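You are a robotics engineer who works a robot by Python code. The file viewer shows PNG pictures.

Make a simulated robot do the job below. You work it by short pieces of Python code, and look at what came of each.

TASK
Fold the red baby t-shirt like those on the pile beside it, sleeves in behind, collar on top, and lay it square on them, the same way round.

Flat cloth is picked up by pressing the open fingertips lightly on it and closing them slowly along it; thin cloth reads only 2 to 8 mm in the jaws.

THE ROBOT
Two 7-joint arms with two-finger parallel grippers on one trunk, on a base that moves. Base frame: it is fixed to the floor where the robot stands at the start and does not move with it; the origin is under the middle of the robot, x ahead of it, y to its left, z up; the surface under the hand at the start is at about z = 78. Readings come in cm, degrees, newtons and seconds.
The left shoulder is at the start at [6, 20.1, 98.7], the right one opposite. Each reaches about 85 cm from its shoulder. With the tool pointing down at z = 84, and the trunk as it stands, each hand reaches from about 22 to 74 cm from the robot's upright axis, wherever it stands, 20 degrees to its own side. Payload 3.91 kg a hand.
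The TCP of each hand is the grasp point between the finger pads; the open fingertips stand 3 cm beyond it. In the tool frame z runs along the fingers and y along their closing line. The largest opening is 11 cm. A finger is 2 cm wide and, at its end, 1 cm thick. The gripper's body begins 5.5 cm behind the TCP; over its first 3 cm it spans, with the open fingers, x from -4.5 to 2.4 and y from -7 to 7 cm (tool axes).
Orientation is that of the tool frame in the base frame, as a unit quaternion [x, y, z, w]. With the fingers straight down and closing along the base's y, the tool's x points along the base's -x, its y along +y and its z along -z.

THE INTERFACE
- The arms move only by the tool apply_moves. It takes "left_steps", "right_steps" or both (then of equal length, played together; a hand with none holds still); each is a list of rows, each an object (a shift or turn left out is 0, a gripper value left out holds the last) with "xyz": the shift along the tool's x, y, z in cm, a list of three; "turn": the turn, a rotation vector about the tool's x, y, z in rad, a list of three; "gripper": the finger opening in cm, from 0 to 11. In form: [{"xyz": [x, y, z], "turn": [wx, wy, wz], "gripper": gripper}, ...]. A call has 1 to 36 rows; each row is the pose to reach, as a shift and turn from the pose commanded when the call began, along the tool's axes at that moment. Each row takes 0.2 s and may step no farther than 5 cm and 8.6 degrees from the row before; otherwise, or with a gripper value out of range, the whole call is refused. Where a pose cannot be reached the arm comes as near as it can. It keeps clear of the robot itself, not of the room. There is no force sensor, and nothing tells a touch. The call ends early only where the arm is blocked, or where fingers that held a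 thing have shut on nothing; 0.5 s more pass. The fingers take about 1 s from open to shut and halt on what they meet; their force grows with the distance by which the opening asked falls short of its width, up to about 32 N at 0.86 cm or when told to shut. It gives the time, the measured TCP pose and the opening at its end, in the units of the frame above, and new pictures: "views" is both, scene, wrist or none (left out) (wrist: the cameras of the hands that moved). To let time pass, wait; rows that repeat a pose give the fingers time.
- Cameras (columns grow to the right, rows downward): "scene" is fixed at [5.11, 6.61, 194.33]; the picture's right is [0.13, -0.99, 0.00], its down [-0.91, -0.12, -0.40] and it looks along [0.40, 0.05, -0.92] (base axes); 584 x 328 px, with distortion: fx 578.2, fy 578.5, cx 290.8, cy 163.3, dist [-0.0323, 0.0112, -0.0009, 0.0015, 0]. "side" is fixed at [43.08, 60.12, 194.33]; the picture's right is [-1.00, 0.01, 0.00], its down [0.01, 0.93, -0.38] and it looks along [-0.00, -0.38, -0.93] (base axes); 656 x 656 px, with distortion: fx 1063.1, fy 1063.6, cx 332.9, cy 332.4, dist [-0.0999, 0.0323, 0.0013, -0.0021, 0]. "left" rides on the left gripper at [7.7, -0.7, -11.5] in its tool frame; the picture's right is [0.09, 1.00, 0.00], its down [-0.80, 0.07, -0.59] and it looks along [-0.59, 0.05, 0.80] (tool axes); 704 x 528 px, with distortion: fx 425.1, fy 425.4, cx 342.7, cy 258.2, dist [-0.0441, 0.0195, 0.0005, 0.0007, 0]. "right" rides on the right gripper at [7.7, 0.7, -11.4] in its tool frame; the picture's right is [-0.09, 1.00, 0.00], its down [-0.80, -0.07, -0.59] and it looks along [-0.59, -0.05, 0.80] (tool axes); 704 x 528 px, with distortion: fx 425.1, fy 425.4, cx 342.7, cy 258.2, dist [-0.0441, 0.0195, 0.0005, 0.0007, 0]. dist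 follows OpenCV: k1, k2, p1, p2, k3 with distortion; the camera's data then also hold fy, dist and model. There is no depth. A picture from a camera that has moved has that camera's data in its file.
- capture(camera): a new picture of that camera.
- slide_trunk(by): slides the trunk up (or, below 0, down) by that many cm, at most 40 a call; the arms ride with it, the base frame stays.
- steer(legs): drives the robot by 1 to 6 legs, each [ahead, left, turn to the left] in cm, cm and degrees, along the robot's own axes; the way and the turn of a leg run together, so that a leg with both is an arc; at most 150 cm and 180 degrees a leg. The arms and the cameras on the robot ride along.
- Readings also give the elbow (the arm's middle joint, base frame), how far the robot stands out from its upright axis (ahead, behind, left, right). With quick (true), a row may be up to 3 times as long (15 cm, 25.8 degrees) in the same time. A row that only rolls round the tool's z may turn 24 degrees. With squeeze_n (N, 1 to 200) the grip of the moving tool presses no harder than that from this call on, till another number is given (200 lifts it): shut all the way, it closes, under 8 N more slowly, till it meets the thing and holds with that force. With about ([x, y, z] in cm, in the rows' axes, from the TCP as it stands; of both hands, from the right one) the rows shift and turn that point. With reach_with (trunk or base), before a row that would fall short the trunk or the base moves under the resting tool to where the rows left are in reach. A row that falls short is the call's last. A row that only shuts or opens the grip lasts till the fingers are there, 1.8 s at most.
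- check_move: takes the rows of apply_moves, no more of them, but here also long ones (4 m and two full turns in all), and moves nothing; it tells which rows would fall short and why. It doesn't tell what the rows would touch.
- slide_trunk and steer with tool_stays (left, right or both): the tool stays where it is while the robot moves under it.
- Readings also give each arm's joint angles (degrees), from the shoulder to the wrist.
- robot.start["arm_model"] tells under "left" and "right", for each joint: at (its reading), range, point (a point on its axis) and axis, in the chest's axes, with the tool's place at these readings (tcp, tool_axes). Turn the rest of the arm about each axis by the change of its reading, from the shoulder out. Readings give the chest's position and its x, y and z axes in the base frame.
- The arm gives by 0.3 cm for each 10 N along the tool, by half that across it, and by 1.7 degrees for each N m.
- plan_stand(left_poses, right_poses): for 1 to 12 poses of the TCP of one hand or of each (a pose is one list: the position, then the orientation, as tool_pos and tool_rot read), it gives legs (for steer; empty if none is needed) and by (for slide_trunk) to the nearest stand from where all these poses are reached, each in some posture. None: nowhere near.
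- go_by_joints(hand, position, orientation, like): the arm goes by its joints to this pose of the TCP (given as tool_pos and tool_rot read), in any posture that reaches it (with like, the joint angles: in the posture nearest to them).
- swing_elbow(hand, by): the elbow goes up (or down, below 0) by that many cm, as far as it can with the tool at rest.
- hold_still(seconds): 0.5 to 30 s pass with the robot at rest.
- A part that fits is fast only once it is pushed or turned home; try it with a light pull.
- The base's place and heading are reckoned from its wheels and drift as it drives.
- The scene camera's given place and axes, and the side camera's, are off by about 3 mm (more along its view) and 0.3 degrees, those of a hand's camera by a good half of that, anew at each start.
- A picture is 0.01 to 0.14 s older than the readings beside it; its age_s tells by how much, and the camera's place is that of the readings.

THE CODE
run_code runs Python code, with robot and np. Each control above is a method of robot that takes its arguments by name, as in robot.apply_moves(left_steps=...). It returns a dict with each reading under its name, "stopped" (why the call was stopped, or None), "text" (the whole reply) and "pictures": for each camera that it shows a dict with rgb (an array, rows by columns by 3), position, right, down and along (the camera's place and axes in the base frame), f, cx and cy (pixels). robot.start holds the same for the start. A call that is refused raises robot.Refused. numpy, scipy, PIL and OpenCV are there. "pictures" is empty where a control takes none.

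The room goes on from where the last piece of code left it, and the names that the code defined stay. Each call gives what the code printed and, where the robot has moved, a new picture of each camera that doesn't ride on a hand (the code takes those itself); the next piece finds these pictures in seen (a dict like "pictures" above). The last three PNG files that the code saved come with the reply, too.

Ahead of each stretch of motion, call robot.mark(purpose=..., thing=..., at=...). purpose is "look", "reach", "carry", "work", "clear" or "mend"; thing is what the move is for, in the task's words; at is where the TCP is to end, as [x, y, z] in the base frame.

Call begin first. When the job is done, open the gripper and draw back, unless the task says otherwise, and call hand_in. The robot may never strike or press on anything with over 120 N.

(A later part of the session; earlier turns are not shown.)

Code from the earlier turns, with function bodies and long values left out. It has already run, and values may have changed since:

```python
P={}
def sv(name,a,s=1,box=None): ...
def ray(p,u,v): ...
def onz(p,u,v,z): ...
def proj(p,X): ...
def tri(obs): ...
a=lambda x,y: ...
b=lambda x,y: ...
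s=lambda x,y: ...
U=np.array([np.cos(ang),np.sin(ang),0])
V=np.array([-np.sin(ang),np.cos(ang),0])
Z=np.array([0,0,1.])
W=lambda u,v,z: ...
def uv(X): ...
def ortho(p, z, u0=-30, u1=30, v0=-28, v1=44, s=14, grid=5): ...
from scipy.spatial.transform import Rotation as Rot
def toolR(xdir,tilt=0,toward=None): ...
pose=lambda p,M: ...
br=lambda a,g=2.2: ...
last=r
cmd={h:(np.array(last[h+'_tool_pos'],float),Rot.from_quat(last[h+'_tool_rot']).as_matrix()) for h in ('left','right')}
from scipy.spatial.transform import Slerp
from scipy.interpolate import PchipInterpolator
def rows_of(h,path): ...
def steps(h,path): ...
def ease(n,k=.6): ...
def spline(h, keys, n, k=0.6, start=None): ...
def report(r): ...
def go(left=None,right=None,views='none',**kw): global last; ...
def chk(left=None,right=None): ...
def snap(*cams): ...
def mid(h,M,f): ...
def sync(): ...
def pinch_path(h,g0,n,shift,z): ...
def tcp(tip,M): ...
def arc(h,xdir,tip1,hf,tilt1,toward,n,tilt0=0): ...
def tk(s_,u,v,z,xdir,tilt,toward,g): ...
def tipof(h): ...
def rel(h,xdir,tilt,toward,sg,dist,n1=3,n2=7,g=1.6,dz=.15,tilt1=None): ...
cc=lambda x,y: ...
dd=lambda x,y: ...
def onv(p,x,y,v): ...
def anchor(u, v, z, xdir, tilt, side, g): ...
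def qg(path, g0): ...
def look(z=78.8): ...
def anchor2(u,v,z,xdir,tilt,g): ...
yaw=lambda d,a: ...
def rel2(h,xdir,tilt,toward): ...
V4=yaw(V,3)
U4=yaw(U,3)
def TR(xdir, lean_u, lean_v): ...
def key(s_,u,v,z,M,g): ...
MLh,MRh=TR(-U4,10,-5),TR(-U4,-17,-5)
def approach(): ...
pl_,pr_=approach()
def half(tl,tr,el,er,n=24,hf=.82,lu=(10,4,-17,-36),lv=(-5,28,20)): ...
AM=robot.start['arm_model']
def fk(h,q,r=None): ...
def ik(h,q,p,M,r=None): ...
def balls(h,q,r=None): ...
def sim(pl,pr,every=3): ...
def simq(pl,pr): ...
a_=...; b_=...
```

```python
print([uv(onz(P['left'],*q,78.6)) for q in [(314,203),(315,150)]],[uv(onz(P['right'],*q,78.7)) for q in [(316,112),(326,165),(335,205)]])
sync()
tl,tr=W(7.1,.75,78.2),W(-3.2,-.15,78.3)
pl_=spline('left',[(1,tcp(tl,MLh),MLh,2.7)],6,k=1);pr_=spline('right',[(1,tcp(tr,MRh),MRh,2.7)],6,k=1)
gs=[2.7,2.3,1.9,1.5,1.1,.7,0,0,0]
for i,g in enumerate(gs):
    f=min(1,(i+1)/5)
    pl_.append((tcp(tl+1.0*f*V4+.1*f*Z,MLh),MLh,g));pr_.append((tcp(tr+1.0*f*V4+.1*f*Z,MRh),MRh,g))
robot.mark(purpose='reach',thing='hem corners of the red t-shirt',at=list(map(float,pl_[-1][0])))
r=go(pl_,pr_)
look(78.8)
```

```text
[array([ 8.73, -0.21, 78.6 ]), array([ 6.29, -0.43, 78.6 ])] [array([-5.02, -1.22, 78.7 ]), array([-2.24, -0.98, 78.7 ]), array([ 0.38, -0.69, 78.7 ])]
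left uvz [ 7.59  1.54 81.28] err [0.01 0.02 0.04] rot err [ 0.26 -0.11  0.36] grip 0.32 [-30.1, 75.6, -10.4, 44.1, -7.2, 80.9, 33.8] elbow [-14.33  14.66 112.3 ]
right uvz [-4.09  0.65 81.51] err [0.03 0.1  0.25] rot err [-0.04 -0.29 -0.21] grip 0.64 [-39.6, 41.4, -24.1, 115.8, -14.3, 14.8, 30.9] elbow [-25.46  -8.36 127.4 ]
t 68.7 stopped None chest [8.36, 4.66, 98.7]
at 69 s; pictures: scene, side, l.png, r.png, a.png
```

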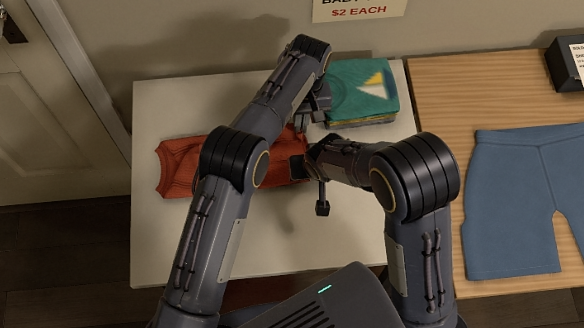

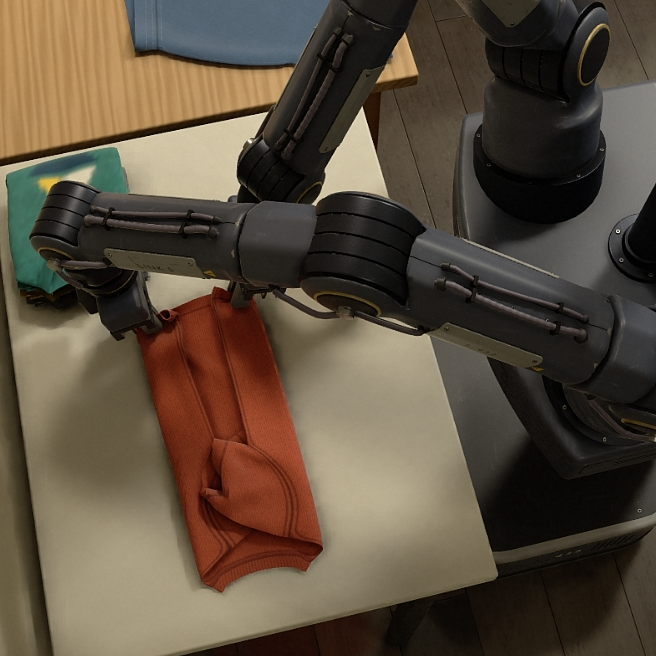

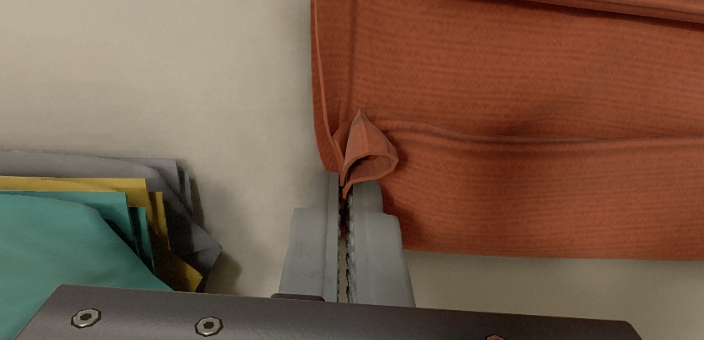

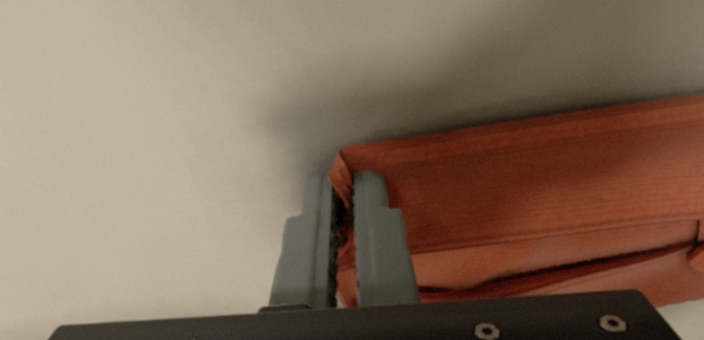

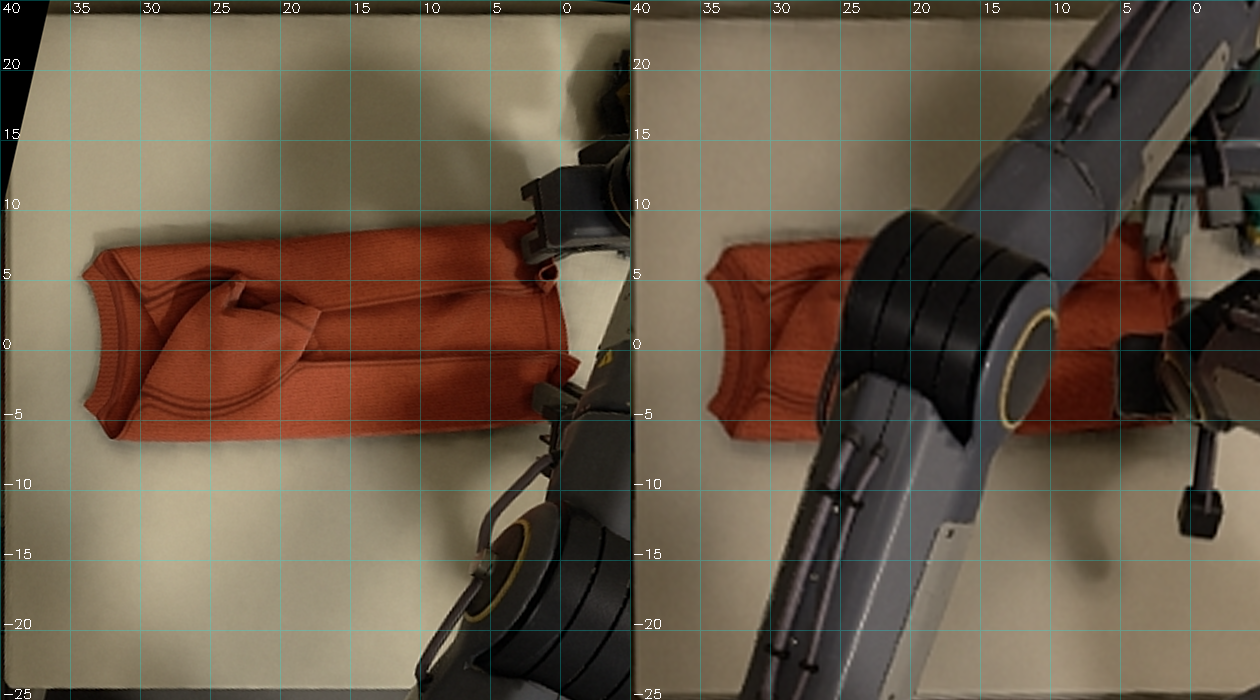

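```python
t0l=W(*tipof('left'));t0r=W(*tipof('right'));t0l[2]=78.4;t0r[2]=78.65
pl_,pr_=half(t0l,t0r,W(5.6,30.5,81),W(-4.65,30.3,81),n=24,hf=.8,lu=(10,4,-17,-25),lv=(-5,28,8))
chk(pl_,pr_);sim(pl_,pr_,4)
```

```text
L steps (np.float64(2.62), np.float64(1.92))
R steps (np.float64(2.62), np.float64(1.01))
every row is in reach
0 gap 2.1 cam/box wall 9.1 err 0.01 [-30.  75. -10.  44.  -7.  81.  33.] [-40.  40. -24. 115. -14.  17.  31.]
4 gap 2.1 cam/box wall 9.4 err 0.00 [-29.  67.  -9.  49.  -6.  81.  30.] [-47.  36. -26. 113. -15.  26.  34.]
8 gap 2.1 cam/box wall 10.5 err 0.00 [-24.  54.  -7.  59.  -4.  79.  24.] [-59.  36. -28. 104. -15.  38.  42.]
12 gap 2.2 cam/box wall 12.2 err 0.00 [-12.  43.  -6.  69.  -1.  75.  11.] [-67.  47. -27.  90. -15.  48.  51.]
16 gap 2.3 fore/wrist wall 13.5 err 0.00 [ 1. 40. -5. 74.  3. 70. -3.] [-71.  61. -26.  76. -14.  52.  57.]
20 gap 2.8 cam/box wall 13.9 err 0.02 [ 10.  43.  -3.  76.   8.  66. -13.] [-72.  71. -25.  69. -13.  52.  61.]
23 gap 2.6 up/fore wall 13.9 err 0.01 [ 13.  45.  -2.  75.   9.  64. -17.] [-72.  74. -25.  68. -13.  51.  62.]
at 69 s; pictures: scene, side
```

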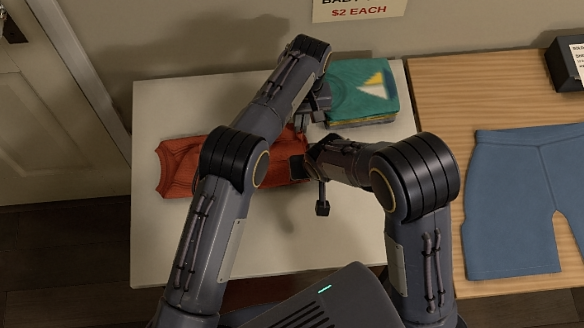

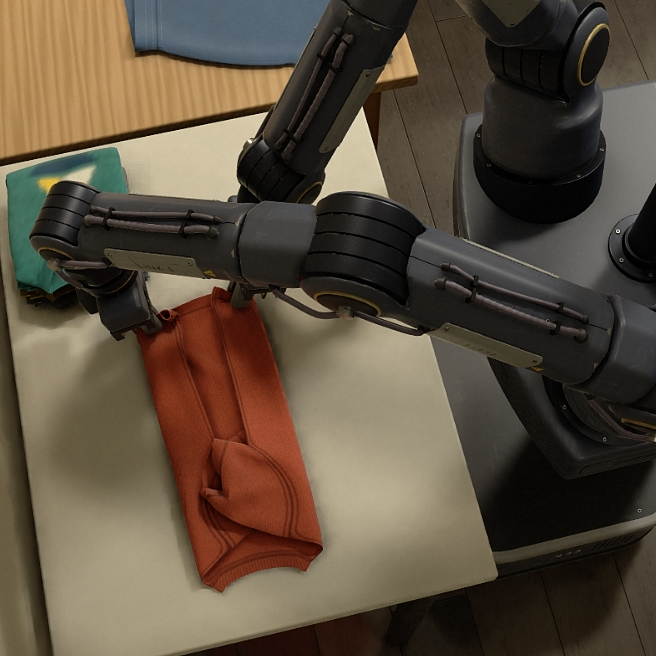

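```python
pl_,pr_=half(t0l,t0r,W(5.6,30.5,81),W(-4.65,30.3,81),n=24,hf=.86,lu=(10,4,-17,-25),lv=(-5,28,8))
robot.mark(purpose='work',thing='hem half of the red t-shirt',at=list(map(float,pl_[-1][0])))
r=go(pl_[:21],pr_[:21])
print(tipof('left'),tipof('right'))
look(79)
```

```text
left uvz [ 5.72 31.56 86.34] err [-0.05  0.13  0.02] rot err [ 0.4  -0.29  0.15] grip 0.32 [9.7, 41.8, -3.1, 76.4, 7.4, 65.3, -12.8] elbow [-20.44  39.41 121.  ]
right uvz [-5.75 30.36 86.38] err [ 0.16  0.17 -0.03] rot err [ 0.3  -0.04 -0.2 ] grip 0.32 [-72.0, 70.2, -26.1, 69.6, -12.7, 51.6, 60.5] elbow [-32.91  11.36 119.8 ]
t 73.5 stopped None chest [8.33, 4.84, 98.64]
[ 5.62 30.13 83.62] [-4.63 29.92 83.7 ]
at 74 s; pictures: scene, side, l.png, r.png, a.png
```

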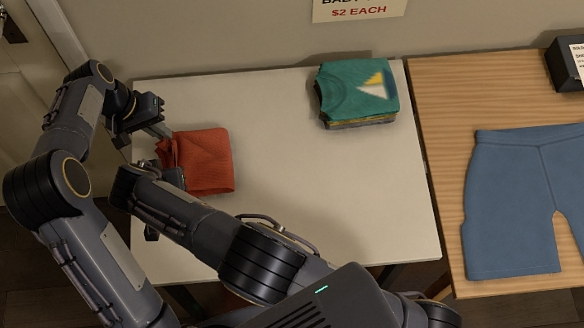

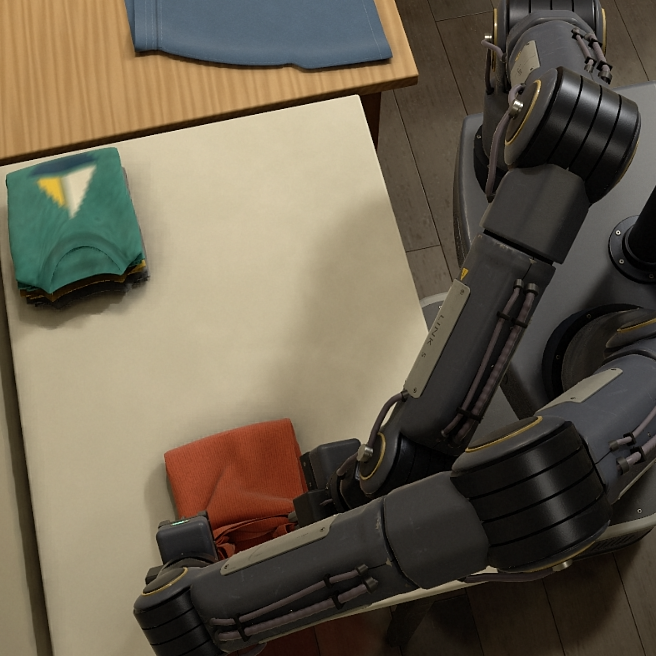

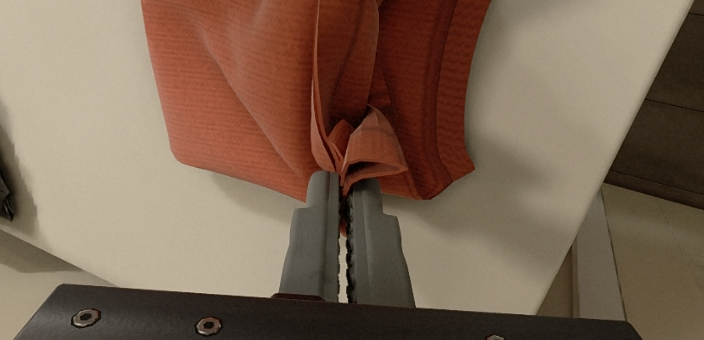

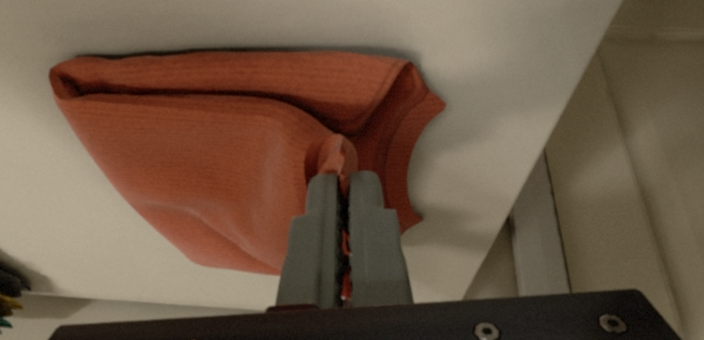

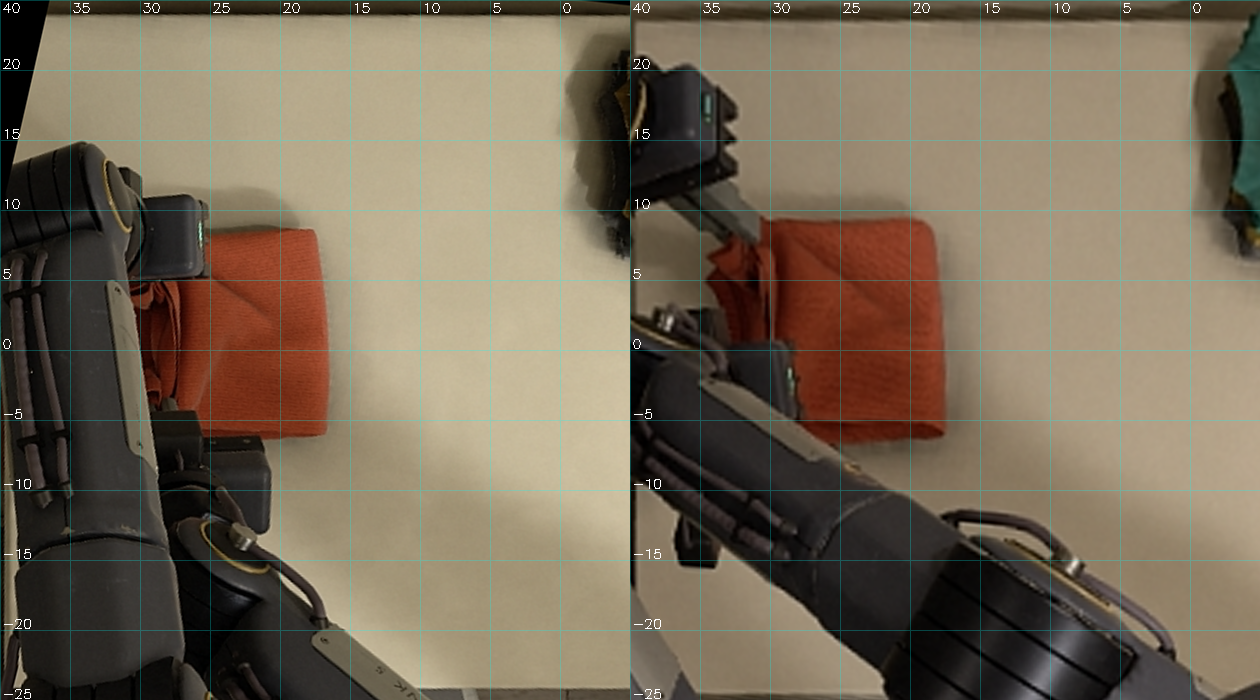

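```python
MLe,MRe=TR(-U4,4,28),TR(-U4,-25,8)
el,er=W(5.5,30.9,80.8),W(-4.75,30.6,81.0)
pl_=spline('left',[(1,tcp(el,MLe),MLe,0)],4,k=.8);pr_=spline('right',[(1,tcp(er,MRe),MRe,0)],4,k=.8)
chk(pl_,pr_)
robot.mark(purpose='work',thing='hem half of the red t-shirt',at=list(map(float,pl_[-1][0])))
r=go(pl_,pr_)
def out_(e,M,dz):
    o=[(tcp(e+dz*.3*Z,M),M,1.0),(tcp(e+dz*.8*Z+.2*V4,M),M,1.8),(tcp(e+dz*Z+.6*V4,M),M,1.8)]
    o+=spline('left',[(.5,tcp(e+(dz+.6)*Z+2.8*V4,M),M,1.8),(1,tcp(e+5.5*Z+3.2*V4,M),M,1.8)],8,start=o[-1],k=.4)
    return o
pl_=out_(el,MLe,.55);pr_=out_(er,MRe,.35)
chk(pl_,pr_);sim(pl_,pr_,3)
look(79)
```

```text
L steps (np.float64(1.0), np.float64(0.8))
R steps (np.float64(0.94), np.float64(0.32))
every row is in reach
left uvz [ 5.57 32.41 83.48] err [-0.06  0.09  0.04] rot err [ 0.03 -0.03  0.11] grip 0.32 [13.5, 44.8, -1.9, 76.3, 9.4, 63.7, -16.9] elbow [-19.45  40.62 119.3 ]
right uvz [-5.92 30.92 83.69] err [ 0.12  0.01 -0.  ] rot err [ 0.24  0.3  -0.2 ] grip 0.32 [-71.9, 73.8, -25.8, 68.2, -12.6, 50.7, 61.7] elbow [-32.52  12.62 118.1 ]
t 75.4 stopped None chest [8.32, 4.85, 98.64]
L steps (np.float64(1.32), np.float64(0.0))
R steps (np.float64(1.38), np.float64(0.0))
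every row is in reach
0 gap 2.5 up/fore wall 13.9 err 0.00 [ 13.  45.  -2.  76.   9.  64. -17.] [-72.  74. -26.  68. -13.  51.  62.]
3 gap 2.1 up/fore wall 14.0 err 0.01 [ 14.  45.  -2.  75.   9.  66. -18.] [-72.  75. -26.  65. -12.  53.  62.]
6 gap 1.7 up/fore wall 14.0 err 0.01 [ 16.  44.  -2.  73.   9.  68. -19.] [-72.  77. -25.  60. -12.  56.  62.]
9 gap 1.4 up/fore wall 14.1 err 0.02 [ 15.  41.  -2.  72.   9.  72. -17.] [-72.  75. -25.  58. -12.  61.  60.]
10 gap 1.0 fore/wrist wall 14.1 err 0.01 [ 15.  41.  -2.  71.   9.  73. -17.] [-72.  74. -25.  57. -12.  62.  60.]
at 75 s; pictures: scene, side, l.png, r.png, a.png
```

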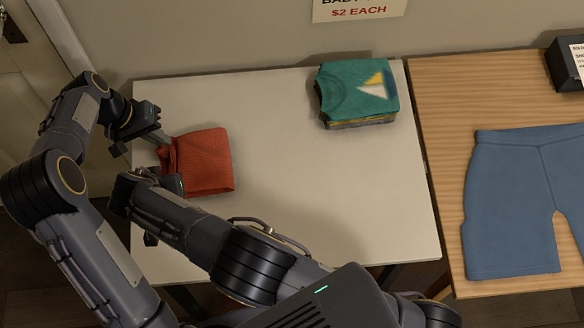

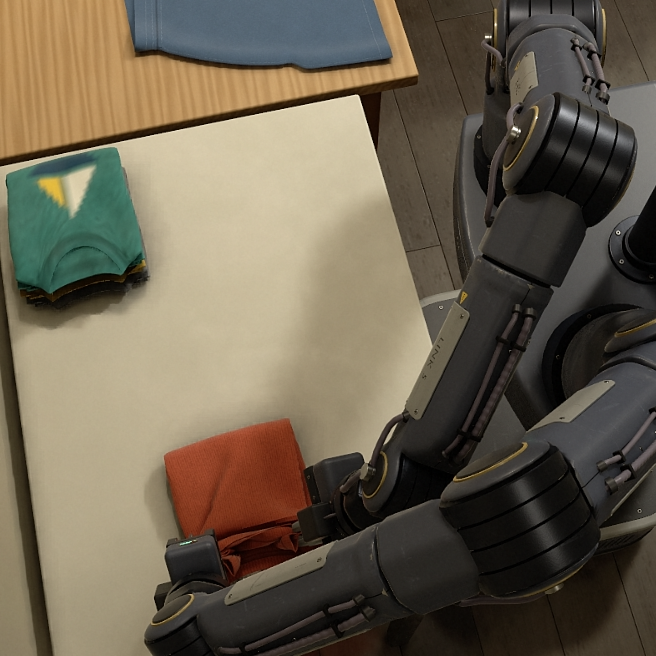

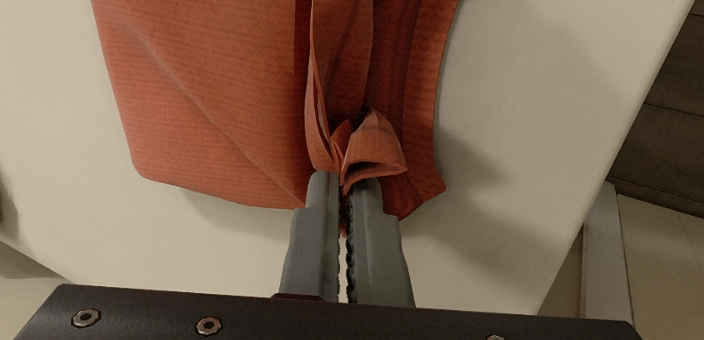

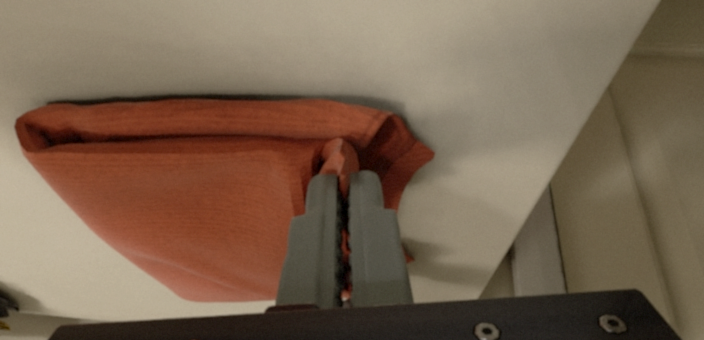

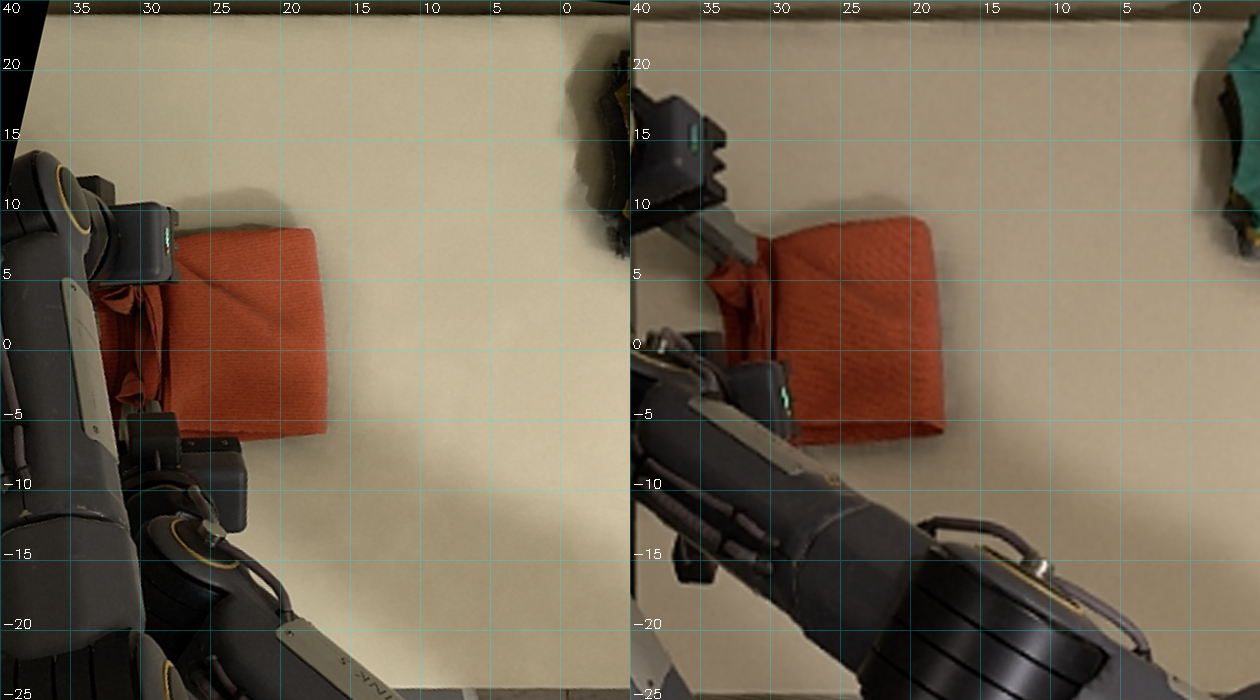

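```python
def TM(yawdeg,lean):
    # yawdeg: heading of the tool's x from U; the body leans by 'lean' toward -v
    M=toolR(yaw(U,yawdeg));return Rot.from_rotvec(np.cross(Z,-yaw(V,2.5))*np.radians(lean)).as_matrix()@M
def route(y0,y1):
    K=[(-4,24,87,183,0),(1.3,19,84,y0,25),(1.3,20,78.6,y0,25),(1.3,23,96,y0,0),(8,10,101,(y0+y1)/2,0),(13.9,-2,100,y1,10),(13.9,-12,94,y1,40),(13.9,-17,86,y1,60),(13.9,-23,87,y1,60)]
    q=np.array(last['right_joint angles']);prev=(-4.75,30.6,81,183,-8)
    for k in K:
        for f in np.linspace(0,1,16)[1:]:
            x=np.array(prev)+(np.array(k)-np.array(prev))*f;M=TM(x[3],x[4]);q,e=ik('right',q,tcp(W(*x[:3]),M),M)
        print(k,q.round(),round(e,2),'wall %.1f'%(26-max(uv(a[1])[0]+a[2] for a in balls('right',q))));prev=k
print('1');route(363,182);print('2');route(183,2);print('3');route(183,362)
```

```text
1
(-4, 24, 87, 183, 0) [-52.  61. -13.  65.  -3.  68.  42.] 0.01 wall 23.9
(1.3, 19, 84, 363, 25) [  -6.   60.   36.   79.  -34.   51. -134.] 0.0 wall 13.7
(1.3, 20, 78.6, 363, 25) [  -7.   65.   33.   79.  -37.   45. -133.] 0.0 wall 13.7
(1.3, 23, 96, 363, 0) [ -34.   65.   28.   43.  -38.   93. -129.] 0.0 wall 14.0
(8, 10, 101, 272.5, 0) [-27.  56.  14.  39. -28.  97. -58.] 0.01 wall 12.0
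(13.9, -2, 100, 182, 10) [-14.  54.   3.  34. -12.  95.  13.] 0.01 wall 6.5
(13.9, -12, 94, 182, 40) [14. 53. 15. 43.  8. 88. -7.] 0.0 wall 6.3
(13.9, -17, 86, 182, 60) [ 28.  68.  21.  33.  18.  95. -19.] 0.02 wall 5.8
(13.9, -23, 87, 182, 60) [ 27.  78.  21.   6.  17. 113. -17.] 0.01 wall 5.8
2
(-4, 24, 87, 183, 0) [-52.  61. -13.  65.  -3.  68.  42.] 0.01 wall 23.9
(1.3, 19, 84, 183, 25) [-28.  54.  -1.  79.   8.  46.  19.] 0.0 wall 18.7
(1.3, 20, 78.6, 183, 25) [-27.  60.  -1.  79.   9.  40.  17.] 0.0 wall 18.8
(1.3, 23, 96, 183, 0) [-48.  63. -14.  43.  -3.  88.  38.] 0.0 wall 18.7
(8, 10, 101, 92.5, 0) [-41.  58. -31.  39.   8.  95. 109.] 0.02 wall 12.0
(13.9, -2, 100, 2, 10) [-32.  66. -76.  34.  54. 102. 172.] 0.58 wall 1.3
(13.9, -12, 94, 2, 40) [-11.  62. -62.  43.  69. 103. 154.] 0.0 wall 1.0
(13.9, -17, 86, 2, 60) [ 10.  73. -51.  33.  81. 110. 148.] 0.0 wall 0.8
(13.9, -23, 87, 2, 60) [ 25.  79. -46.   5.  83. 115. 162.] 0.35 wall 0.7
3
(-4, 24, 87, 183, 0) [-52.  61. -13.  65.  -3.  68.  42.] 0.01 wall 23.9
(1.3, 19, 84, 183, 25) [-28.  54.  -1.  79.   8.  46.  19.] 0.0 wall 18.7
(1.3, 20, 78.6, 183, 25) [-27.  60.  -1.  79.   9.  40.  17.] 0.0 wall 18.8
(1.3, 23, 96, 183, 0) [-48.  63. -14.  43.  -3.  88.  38.] 0.0 wall 18.7
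(8, 10, 101, 272.5, 0) [-31.  56.   0.  39. -17.  96. -61.] 0.02 wall 12.0
(13.9, -2, 100, 362, 10) [ -10.   55.   17.   34.  -23.   96. -163.] 0.0 wall 1.3
(13.9, -12, 94, 362, 40) [  27.   62.   60.   43.  -29.   91. -172.] 0.02 wall 1.0
(13.9, -17, 86, 362, 60) [  34.   93.  128.   33.  -83.  110. -172.] 1.21 wall 0.8
(13.9, -23, 87, 362, 60) [  30.   83.  129.    9.  -88.  115. -172.] 6.54 wall 1.2
at 75 s; pictures: none, as the robot has not moved
```

```python
def out2(h,e,M,M2,dz,dv):
    o=[(tcp(e+dz*.3*Z,M),M,1.0),(tcp(e+dz*.8*Z+.2*V4,M),M,1.8),(tcp(e+dz*Z+.6*V4,M),M,1.8)]
    Mm=Slerp([0,1],Rot.from_matrix([M,M2]))(.3).as_matrix()
    o+=spline(h,[(.5,tcp(e+(dz+.6)*Z+2.8*V4,Mm),Mm,1.8),(1,tcp(e+5.5*Z+dv*V4,M2),M2,1.8)],8,start=o[-1],k=.4)
    return o
pl_=out2('left',el,MLe,MLe,.55,5);pr_=out2('right',er,MRe,TR(-U4,-22,-4),.35,2.6)
chk(pl_,pr_);sim(pl_,pr_,3)
robot.mark(purpose='clear',thing='hem of the red t-shirt',at=list(map(float,pl_[-1][0])))
r=go(pl_,pr_)
look(79.5)
```

```text
L steps (np.float64(1.41), np.float64(0.0))
R steps (np.float64(1.4), np.float64(2.62))
every row is in reach
0 gap 2.5 up/fore wall 13.9 err 0.00 [ 13.  45.  -2.  76.   9.  64. -17.] [-72.  74. -26.  68. -13.  51.  62.]
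3 gap 2.3 up/fore wall 14.0 err 0.01 [ 14.  45.  -2.  75.   9.  65. -18.] [-72.  75. -25.  65. -12.  52.  62.]
6 gap 2.6 up/fore wall 14.0 err 0.01 [ 16.  44.  -2.  73.   9.  68. -19.] [-71.  75. -24.  63. -11.  52.  62.]
9 gap 4.5 fore/wrist wall 14.1 err 0.02 [ 16.  42.  -2.  71.   9.  73. -19.] [-69.  68. -22.  67.  -9.  49.  60.]
10 gap 4.7 fore/wrist wall 14.2 err 0.02 [ 16.  41.  -3.  70.   9.  75. -19.] [-69.  66. -22.  69.  -9.  48.  59.]
left uvz [ 5.29 37.41 88.99] err [-0.08  0.1   0.05] rot err [ 0.03 -0.03  0.11] grip 1.8 [16.4, 40.3, -2.4, 70.3, 8.7, 74.5, -18.4] elbow [-21.63  41.83 120.8 ]
right uvz [-5.9  33.06 89.29] err [0.1  0.11 0.02] rot err [-0.06 -0.2  -0.19] grip 1.8 [-68.9, 65.9, -21.8, 68.5, -8.7, 48.6, 59.3] elbow [-31.55   9.21 121.5 ]
t 78.2 stopped None chest [8.33, 4.86, 98.64]
at 78 s; pictures: scene, side, l.png, r.png, a.png
```

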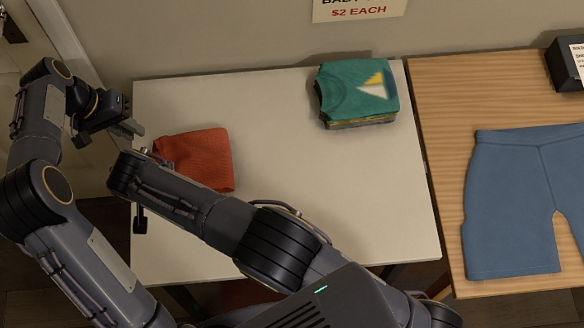

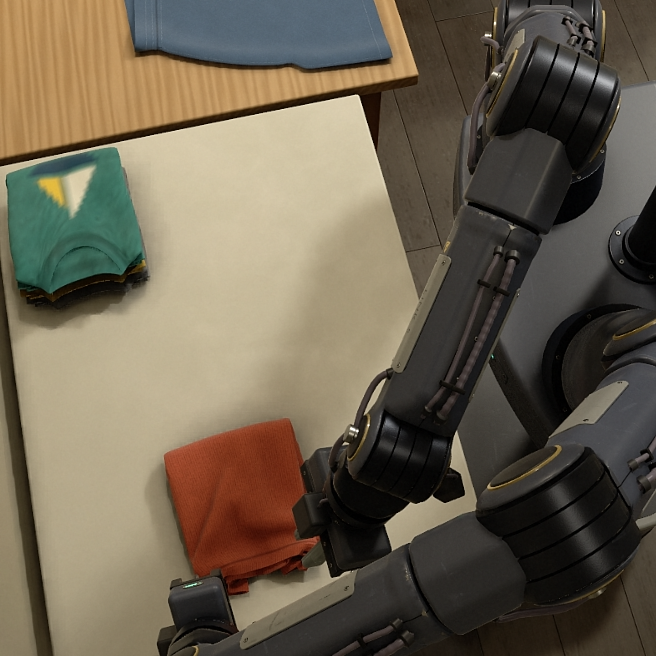

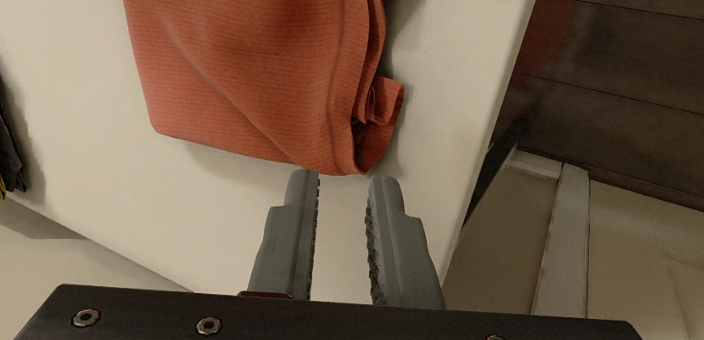

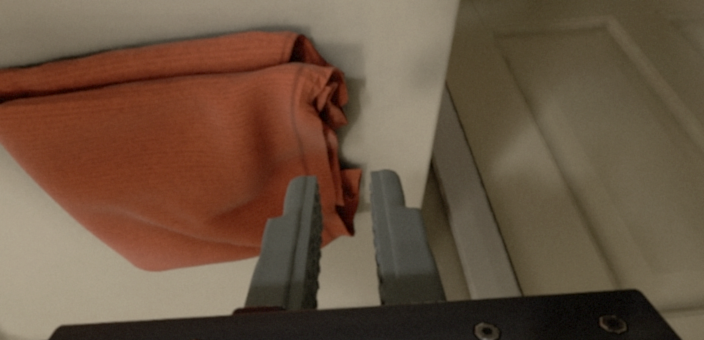

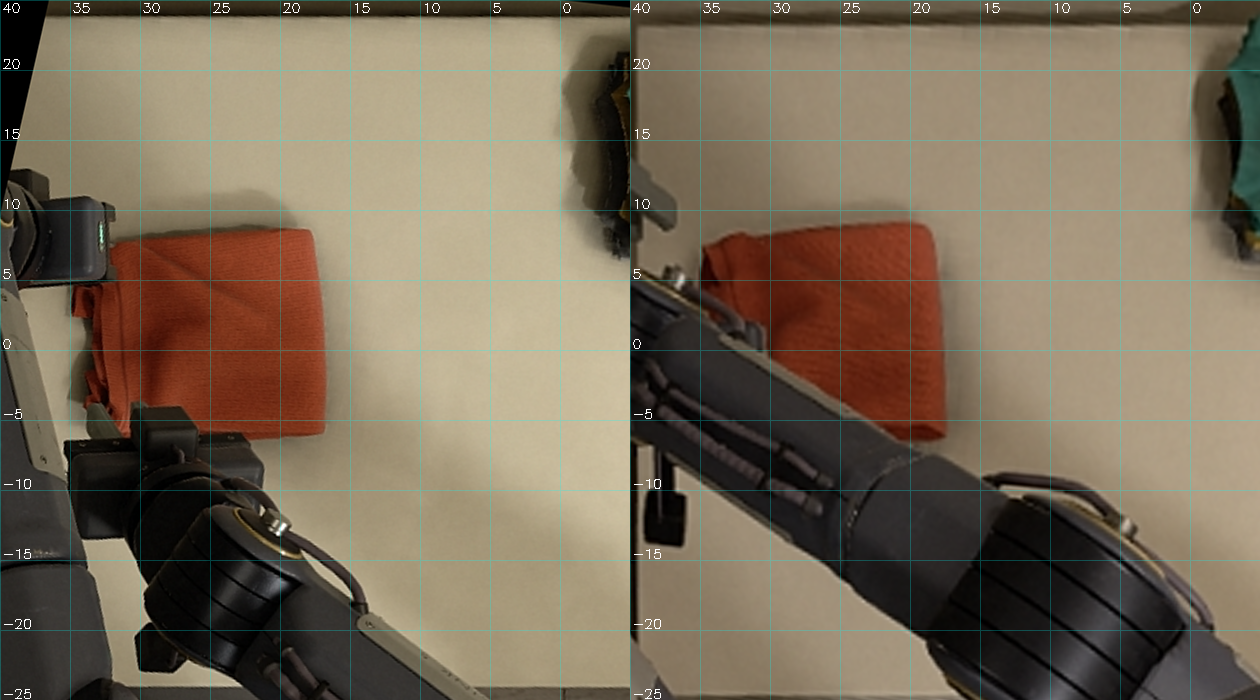

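```python
sync()
Mg=TM(363.3,22)
n=27;pr_=[]
p0,M0=cmd['right'];t0=uv(p0+3*M0[:,2])
f_=PchipInterpolator([0,.35,.75,1],np.array([t0,[-3.5,25,88],[.3,19.5,86.5],[1.4,18.3,83.5]]))
for s_ in ease(n,.25):
    a=min(1,s_*1.03)
    M=toolR(yaw(U,183+180.3*a))
    M=Rot.from_rotvec(np.cross(Z,U4)*np.radians(-22*max(0,1-s_*1.4))).as_matrix()@M
    M=Rot.from_rotvec(np.cross(Z,-yaw(V,3.3))*np.radians(4+18*s_)).as_matrix()@M
    pr_.append((tcp(W(*f_(s_)),M),M,1.8+3.4*min(1,s_*1.3)))
pr_=qg(pr_,1.8);Mg=pr_[-1][1]
pl_=spline('left',[key(1,0,44,91,TR(-U4,0,28),1.8)],12,k=1);pl_+=[pl_[-1]]*(n-12)
chk(pl_,pr_);sim(pl_,pr_,4)
```

```text
L steps (np.float64(1.38), np.float64(0.51))
R steps (np.float64(0.95), np.float64(7.92))
every row is in reach
0 gap 5.3 fore/wrist wall 14.4 err 0.00 [ 17.  40.  -2.  70.   9.  75. -19.] [-67.  64. -20.  70. -10.  48.  53.]
4 gap 9.3 body/box wall 16.7 err 0.02 [ 20.  36.  -3.  72.   9.  76. -22.] [-59.  58. -12.  76. -14.  47.  28.]
8 gap 14.1 body/box wall 19.9 err 0.01 [ 24.  31.  -3.  74.   9.  78. -26.] [-48.  53.  -2.  79. -18.  48.  -3.]
12 gap 17.9 body/box wall 20.8 err 0.00 [ 25.  30.  -4.  74.  10.  79. -27.] [-36.  51.   9.  80. -22.  51. -37.]
16 gap 21.1 body/box wall 20.0 err 0.00 [ 25.  30.  -4.  74.  10.  79. -27.] [-24.  54.  20.  77. -24.  55. -73.]
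20 gap 22.4 body/body wall 15.4 err 0.00 [ 25.  30.  -4.  74.  10.  79. -27.] [ -15.   56.   28.   76.  -29.   56. -103.]
24 gap 23.5 body/body wall 13.8 err 0.00 [ 25.  30.  -4.  74.  10.  79. -27.] [  -9.   59.   34.   78.  -34.   54. -127.]
26 gap 24.1 body/body wall 13.6 err 0.00 [ 25.  30.  -4.  74.  10.  79. -27.] [  -7.   60.   35.   79.  -35.   53. -133.]
at 78 s; pictures: scene, side
```

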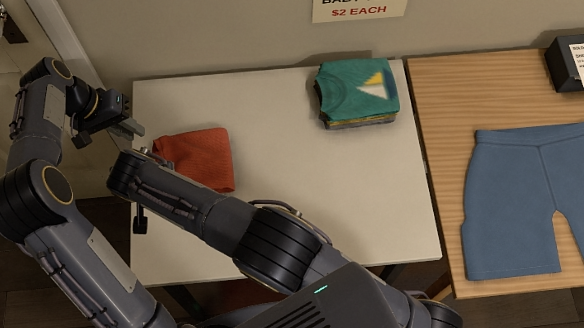

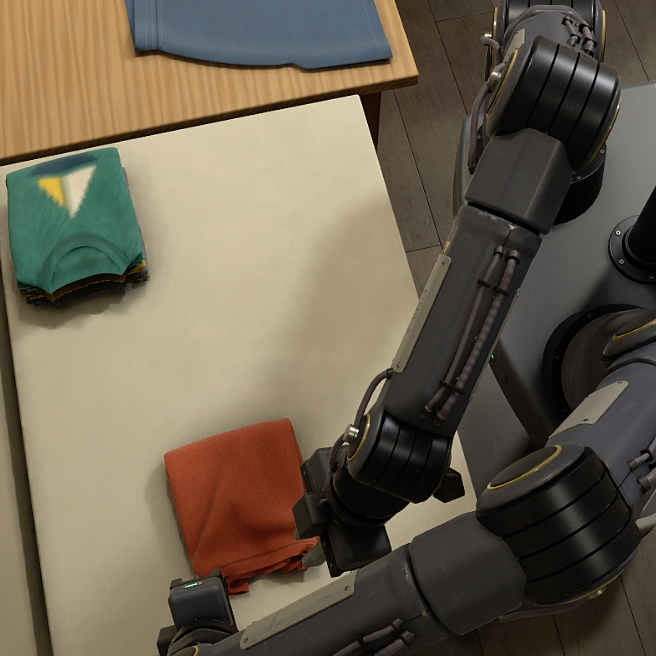

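```python
robot.mark(purpose='reach',thing='fold of the folded red t-shirt',at=list(map(float,tcp(W(1.4,19,79),Mg))))
r=go(pl_,pr_)
look(79.8)
```

```text
left uvz [-0.07 45.37 93.64] err [ 0.01 -0.03 -0.01] rot err [-0.05  0.04  0.16] grip 1.8 [25.0, 29.6, -3.5, 74.2, 9.6, 78.8, -27.2] elbow [-27.43  43.85 123.8 ]
right uvz [ 1.47 17.07 86.22] err [ 0.01 -0.1  -0.06] rot err [-0.03  0.29 -0.01] grip 5.2 [-7.2, 59.6, 35.3, 78.9, -35.3, 53.0, -133.0] elbow [-13.77 -15.61 116.  ]
t 84.0 stopped None chest [8.37, 4.79, 98.64]
at 84 s; pictures: scene, side, l.png, r.png, a.png
```

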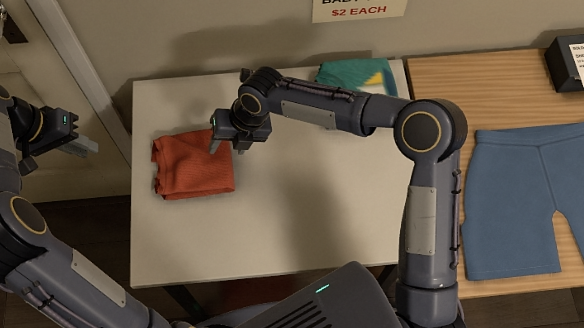

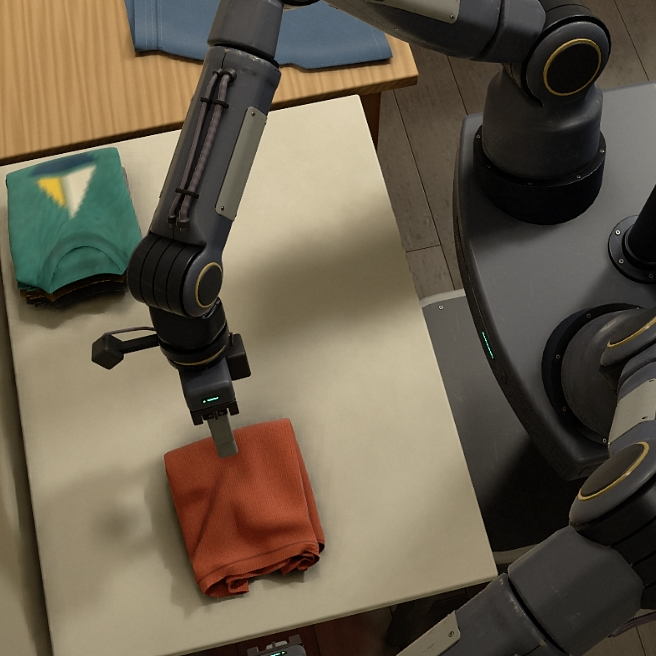

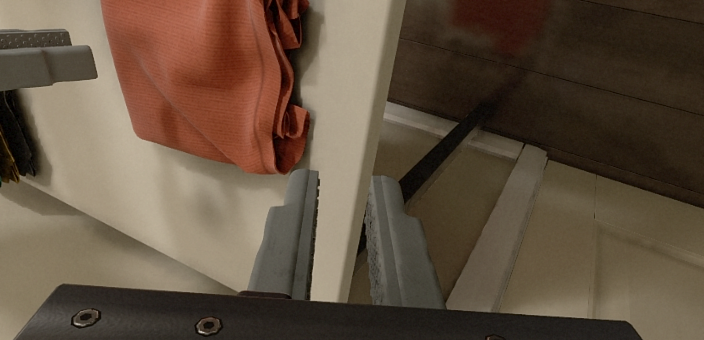

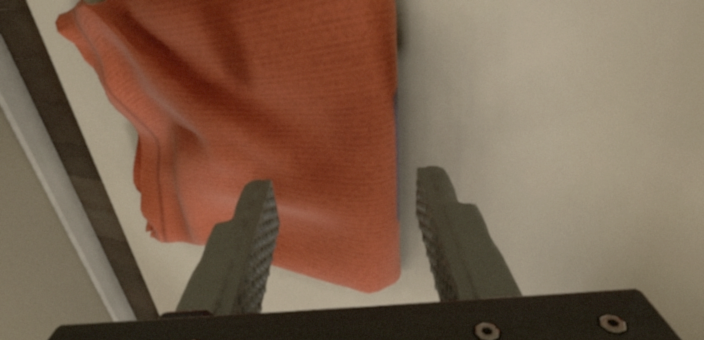

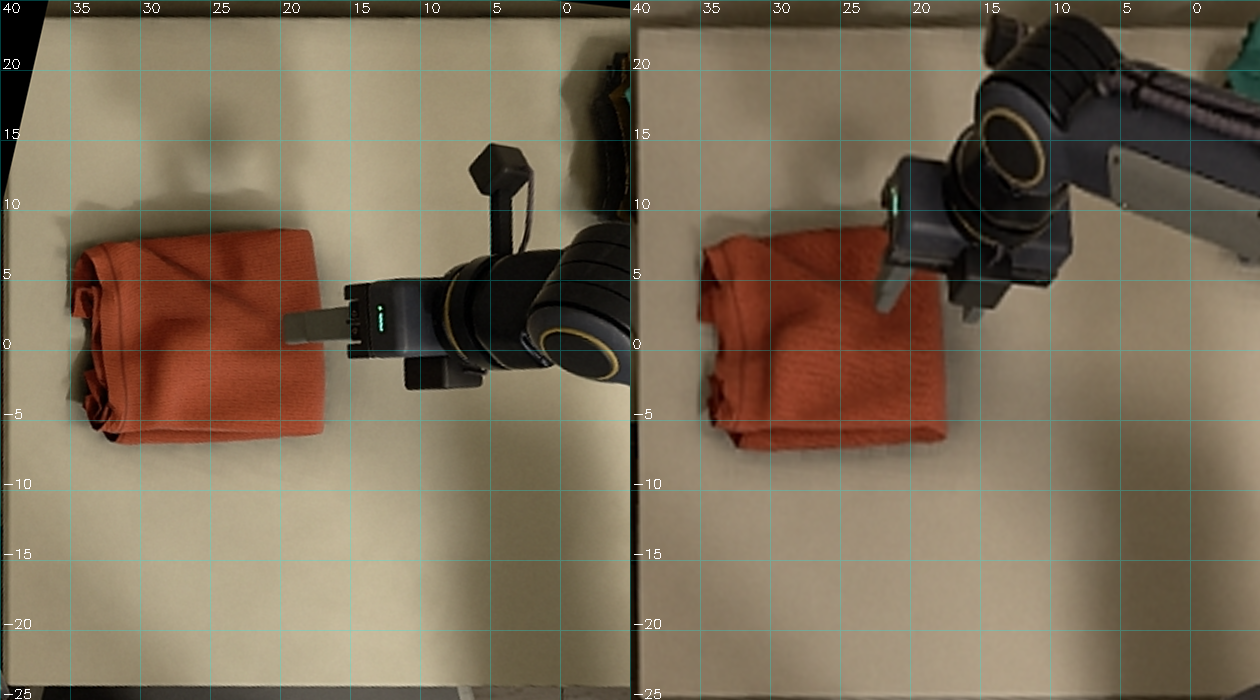

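```python
X,e=tri([(P['right'],385,289),(P['side'],165,455),(P['left'],137,138)]);print(uv(X),e)
X,e=tri([(P['scene'],234,189),(P['side'],289,419)]);print(uv(X),e)
for z in (78.6,79.2,80): print(z,[uv(onz(P['right'],*q,z)) for q in [(397,5),(397,100),(398,200),(400,270)]],uv(onz(P['side'],250,423.5,z)))
sv('a.png',br(P['side']['rgb'],1.2),5,(150,400,340,610));sv('b.png',br(P['scene']['rgb'],1.2),8,(140,110,260,215))
```

```text
[ 5.4  18.82 85.22] [6.27, 2.64, 4.32]
[-6.06 17.35 80.08] [0.15, 0.15]
78.6 [array([ 7.12, 17.53, 78.6 ]), array([ 3.51, 17.39, 78.6 ]), array([-1.4 , 17.13, 78.6 ]), array([-5.85, 16.81, 78.6 ])] [-1.57 16.26 78.6 ]
79.2 [array([ 7.2 , 17.37, 79.2 ]), array([ 3.71, 17.22, 79.2 ]), array([-1.04, 16.97, 79.2 ]), array([-5.34, 16.66, 79.2 ])] [-1.58 16.45 79.2 ]
80 [array([ 7.3 , 17.14, 80.  ]), array([ 3.98, 17.  , 80.  ]), array([-0.56, 16.76, 80.  ]), array([-4.66, 16.47, 80.  ])] [-1.58 16.71 80.  ]
at 84 s; pictures: a.png, b.png
```

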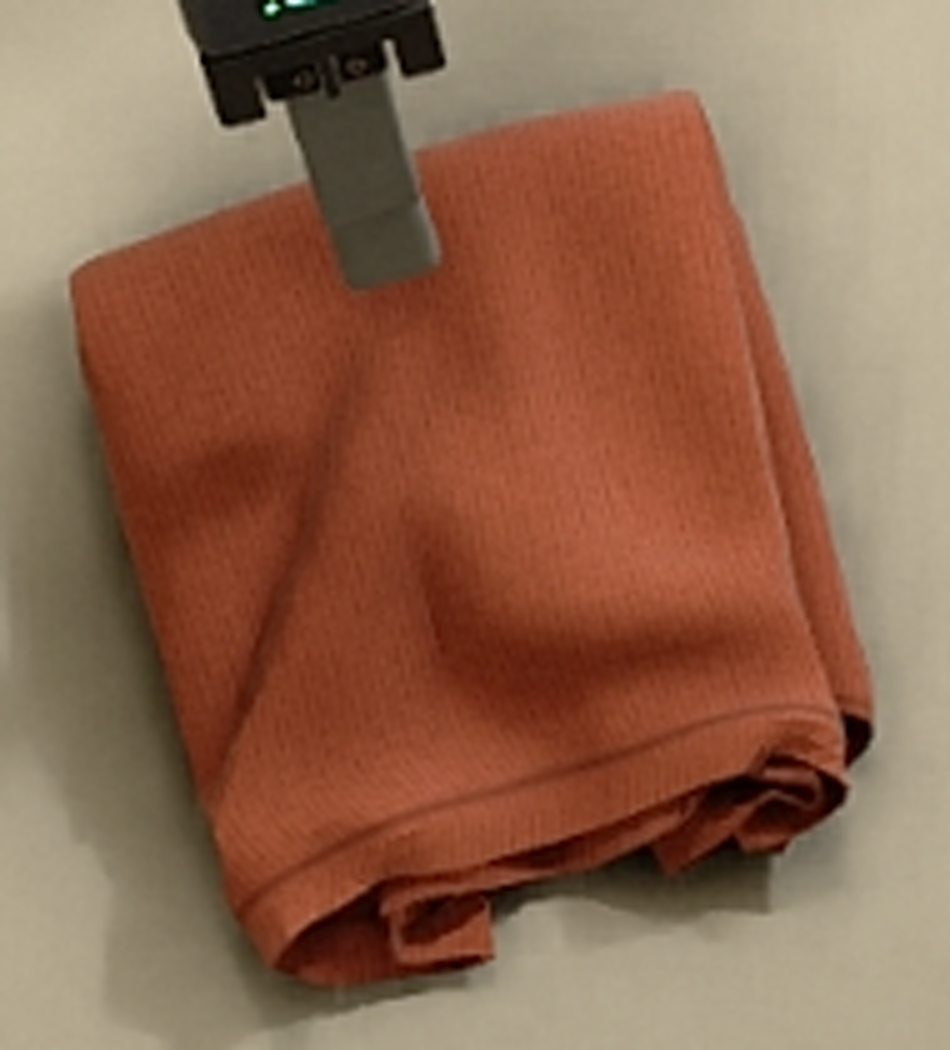

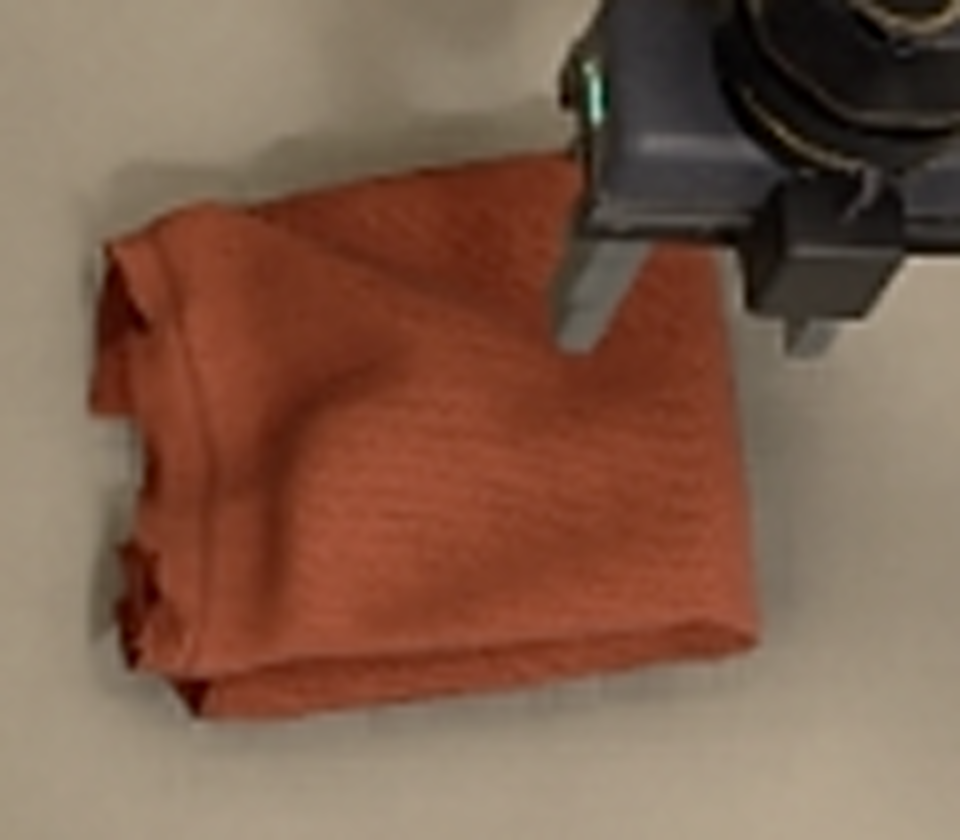

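```python
sync()
V5=yaw(V,3.3)
def TM(yawdeg,lean,ax=3.3):
    M=toolR(yaw(U,yawdeg));return Rot.from_rotvec(np.cross(Z,-yaw(V,ax))*np.radians(lean)).as_matrix()@M
A=W(1.05,20.6,78.5)
def scoop(A,lean,ga,g):
    M=TM(3.3,lean);c=-np.cos(np.radians(lean))*V5-np.sin(np.radians(lean))*Z
    return (tcp(A+ga/2*c,M),M,g)
k1=scoop(A+2.2*Z,10,4.2,4.2);k2=scoop(A,7,4.2,4.2)
pr_=[(p,M,4.2) for p,M,g in spline('right',[(.6,*k1),(1,*k2)],8,k=1)]
gs=[4.2,3.75,3.3,2.85,2.4,1.95,1.5,1.0,.5,0,0]
for i,g in enumerate(gs):
    ga=max(1.1,gs[min(i+1,len(gs)-1)])
    lean=float(np.interp(ga,[1.1,2,3,4.2],[19,14,10,7]))
    pr_.append(scoop(A+.1*Z*(ga<2),lean,ga,g))
chk(None,pr_)
robot.mark(purpose='reach',thing='fold of the folded red t-shirt',at=list(map(float,pr_[-1][0])))
r=go(None,pr_)
look(79.8)
```

```text
R steps (np.float64(0.98), np.float64(3.84))
every row is in reach
left uvz [-0.07 45.37 93.64] err [0. 0. 0.] rot err [0. 0. 0.] grip 1.8 [25.0, 29.7, -3.5, 74.2, 9.6, 78.8, -27.2] elbow [-27.43  43.85 123.8 ]
right uvz [ 1.2  19.12 81.51] err [0.07 0.02 0.25] rot err [ 0.1  -0.28 -0.32] grip 0.8 [-11.2, 65.2, 31.2, 77.2, -39.1, 49.6, -129.3] elbow [-12.63 -12.38 114.  ]
t 93.4 stopped None chest [8.35, 4.79, 98.64]
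at 93 s; pictures: scene, side, l.png, r.png, a.png
```

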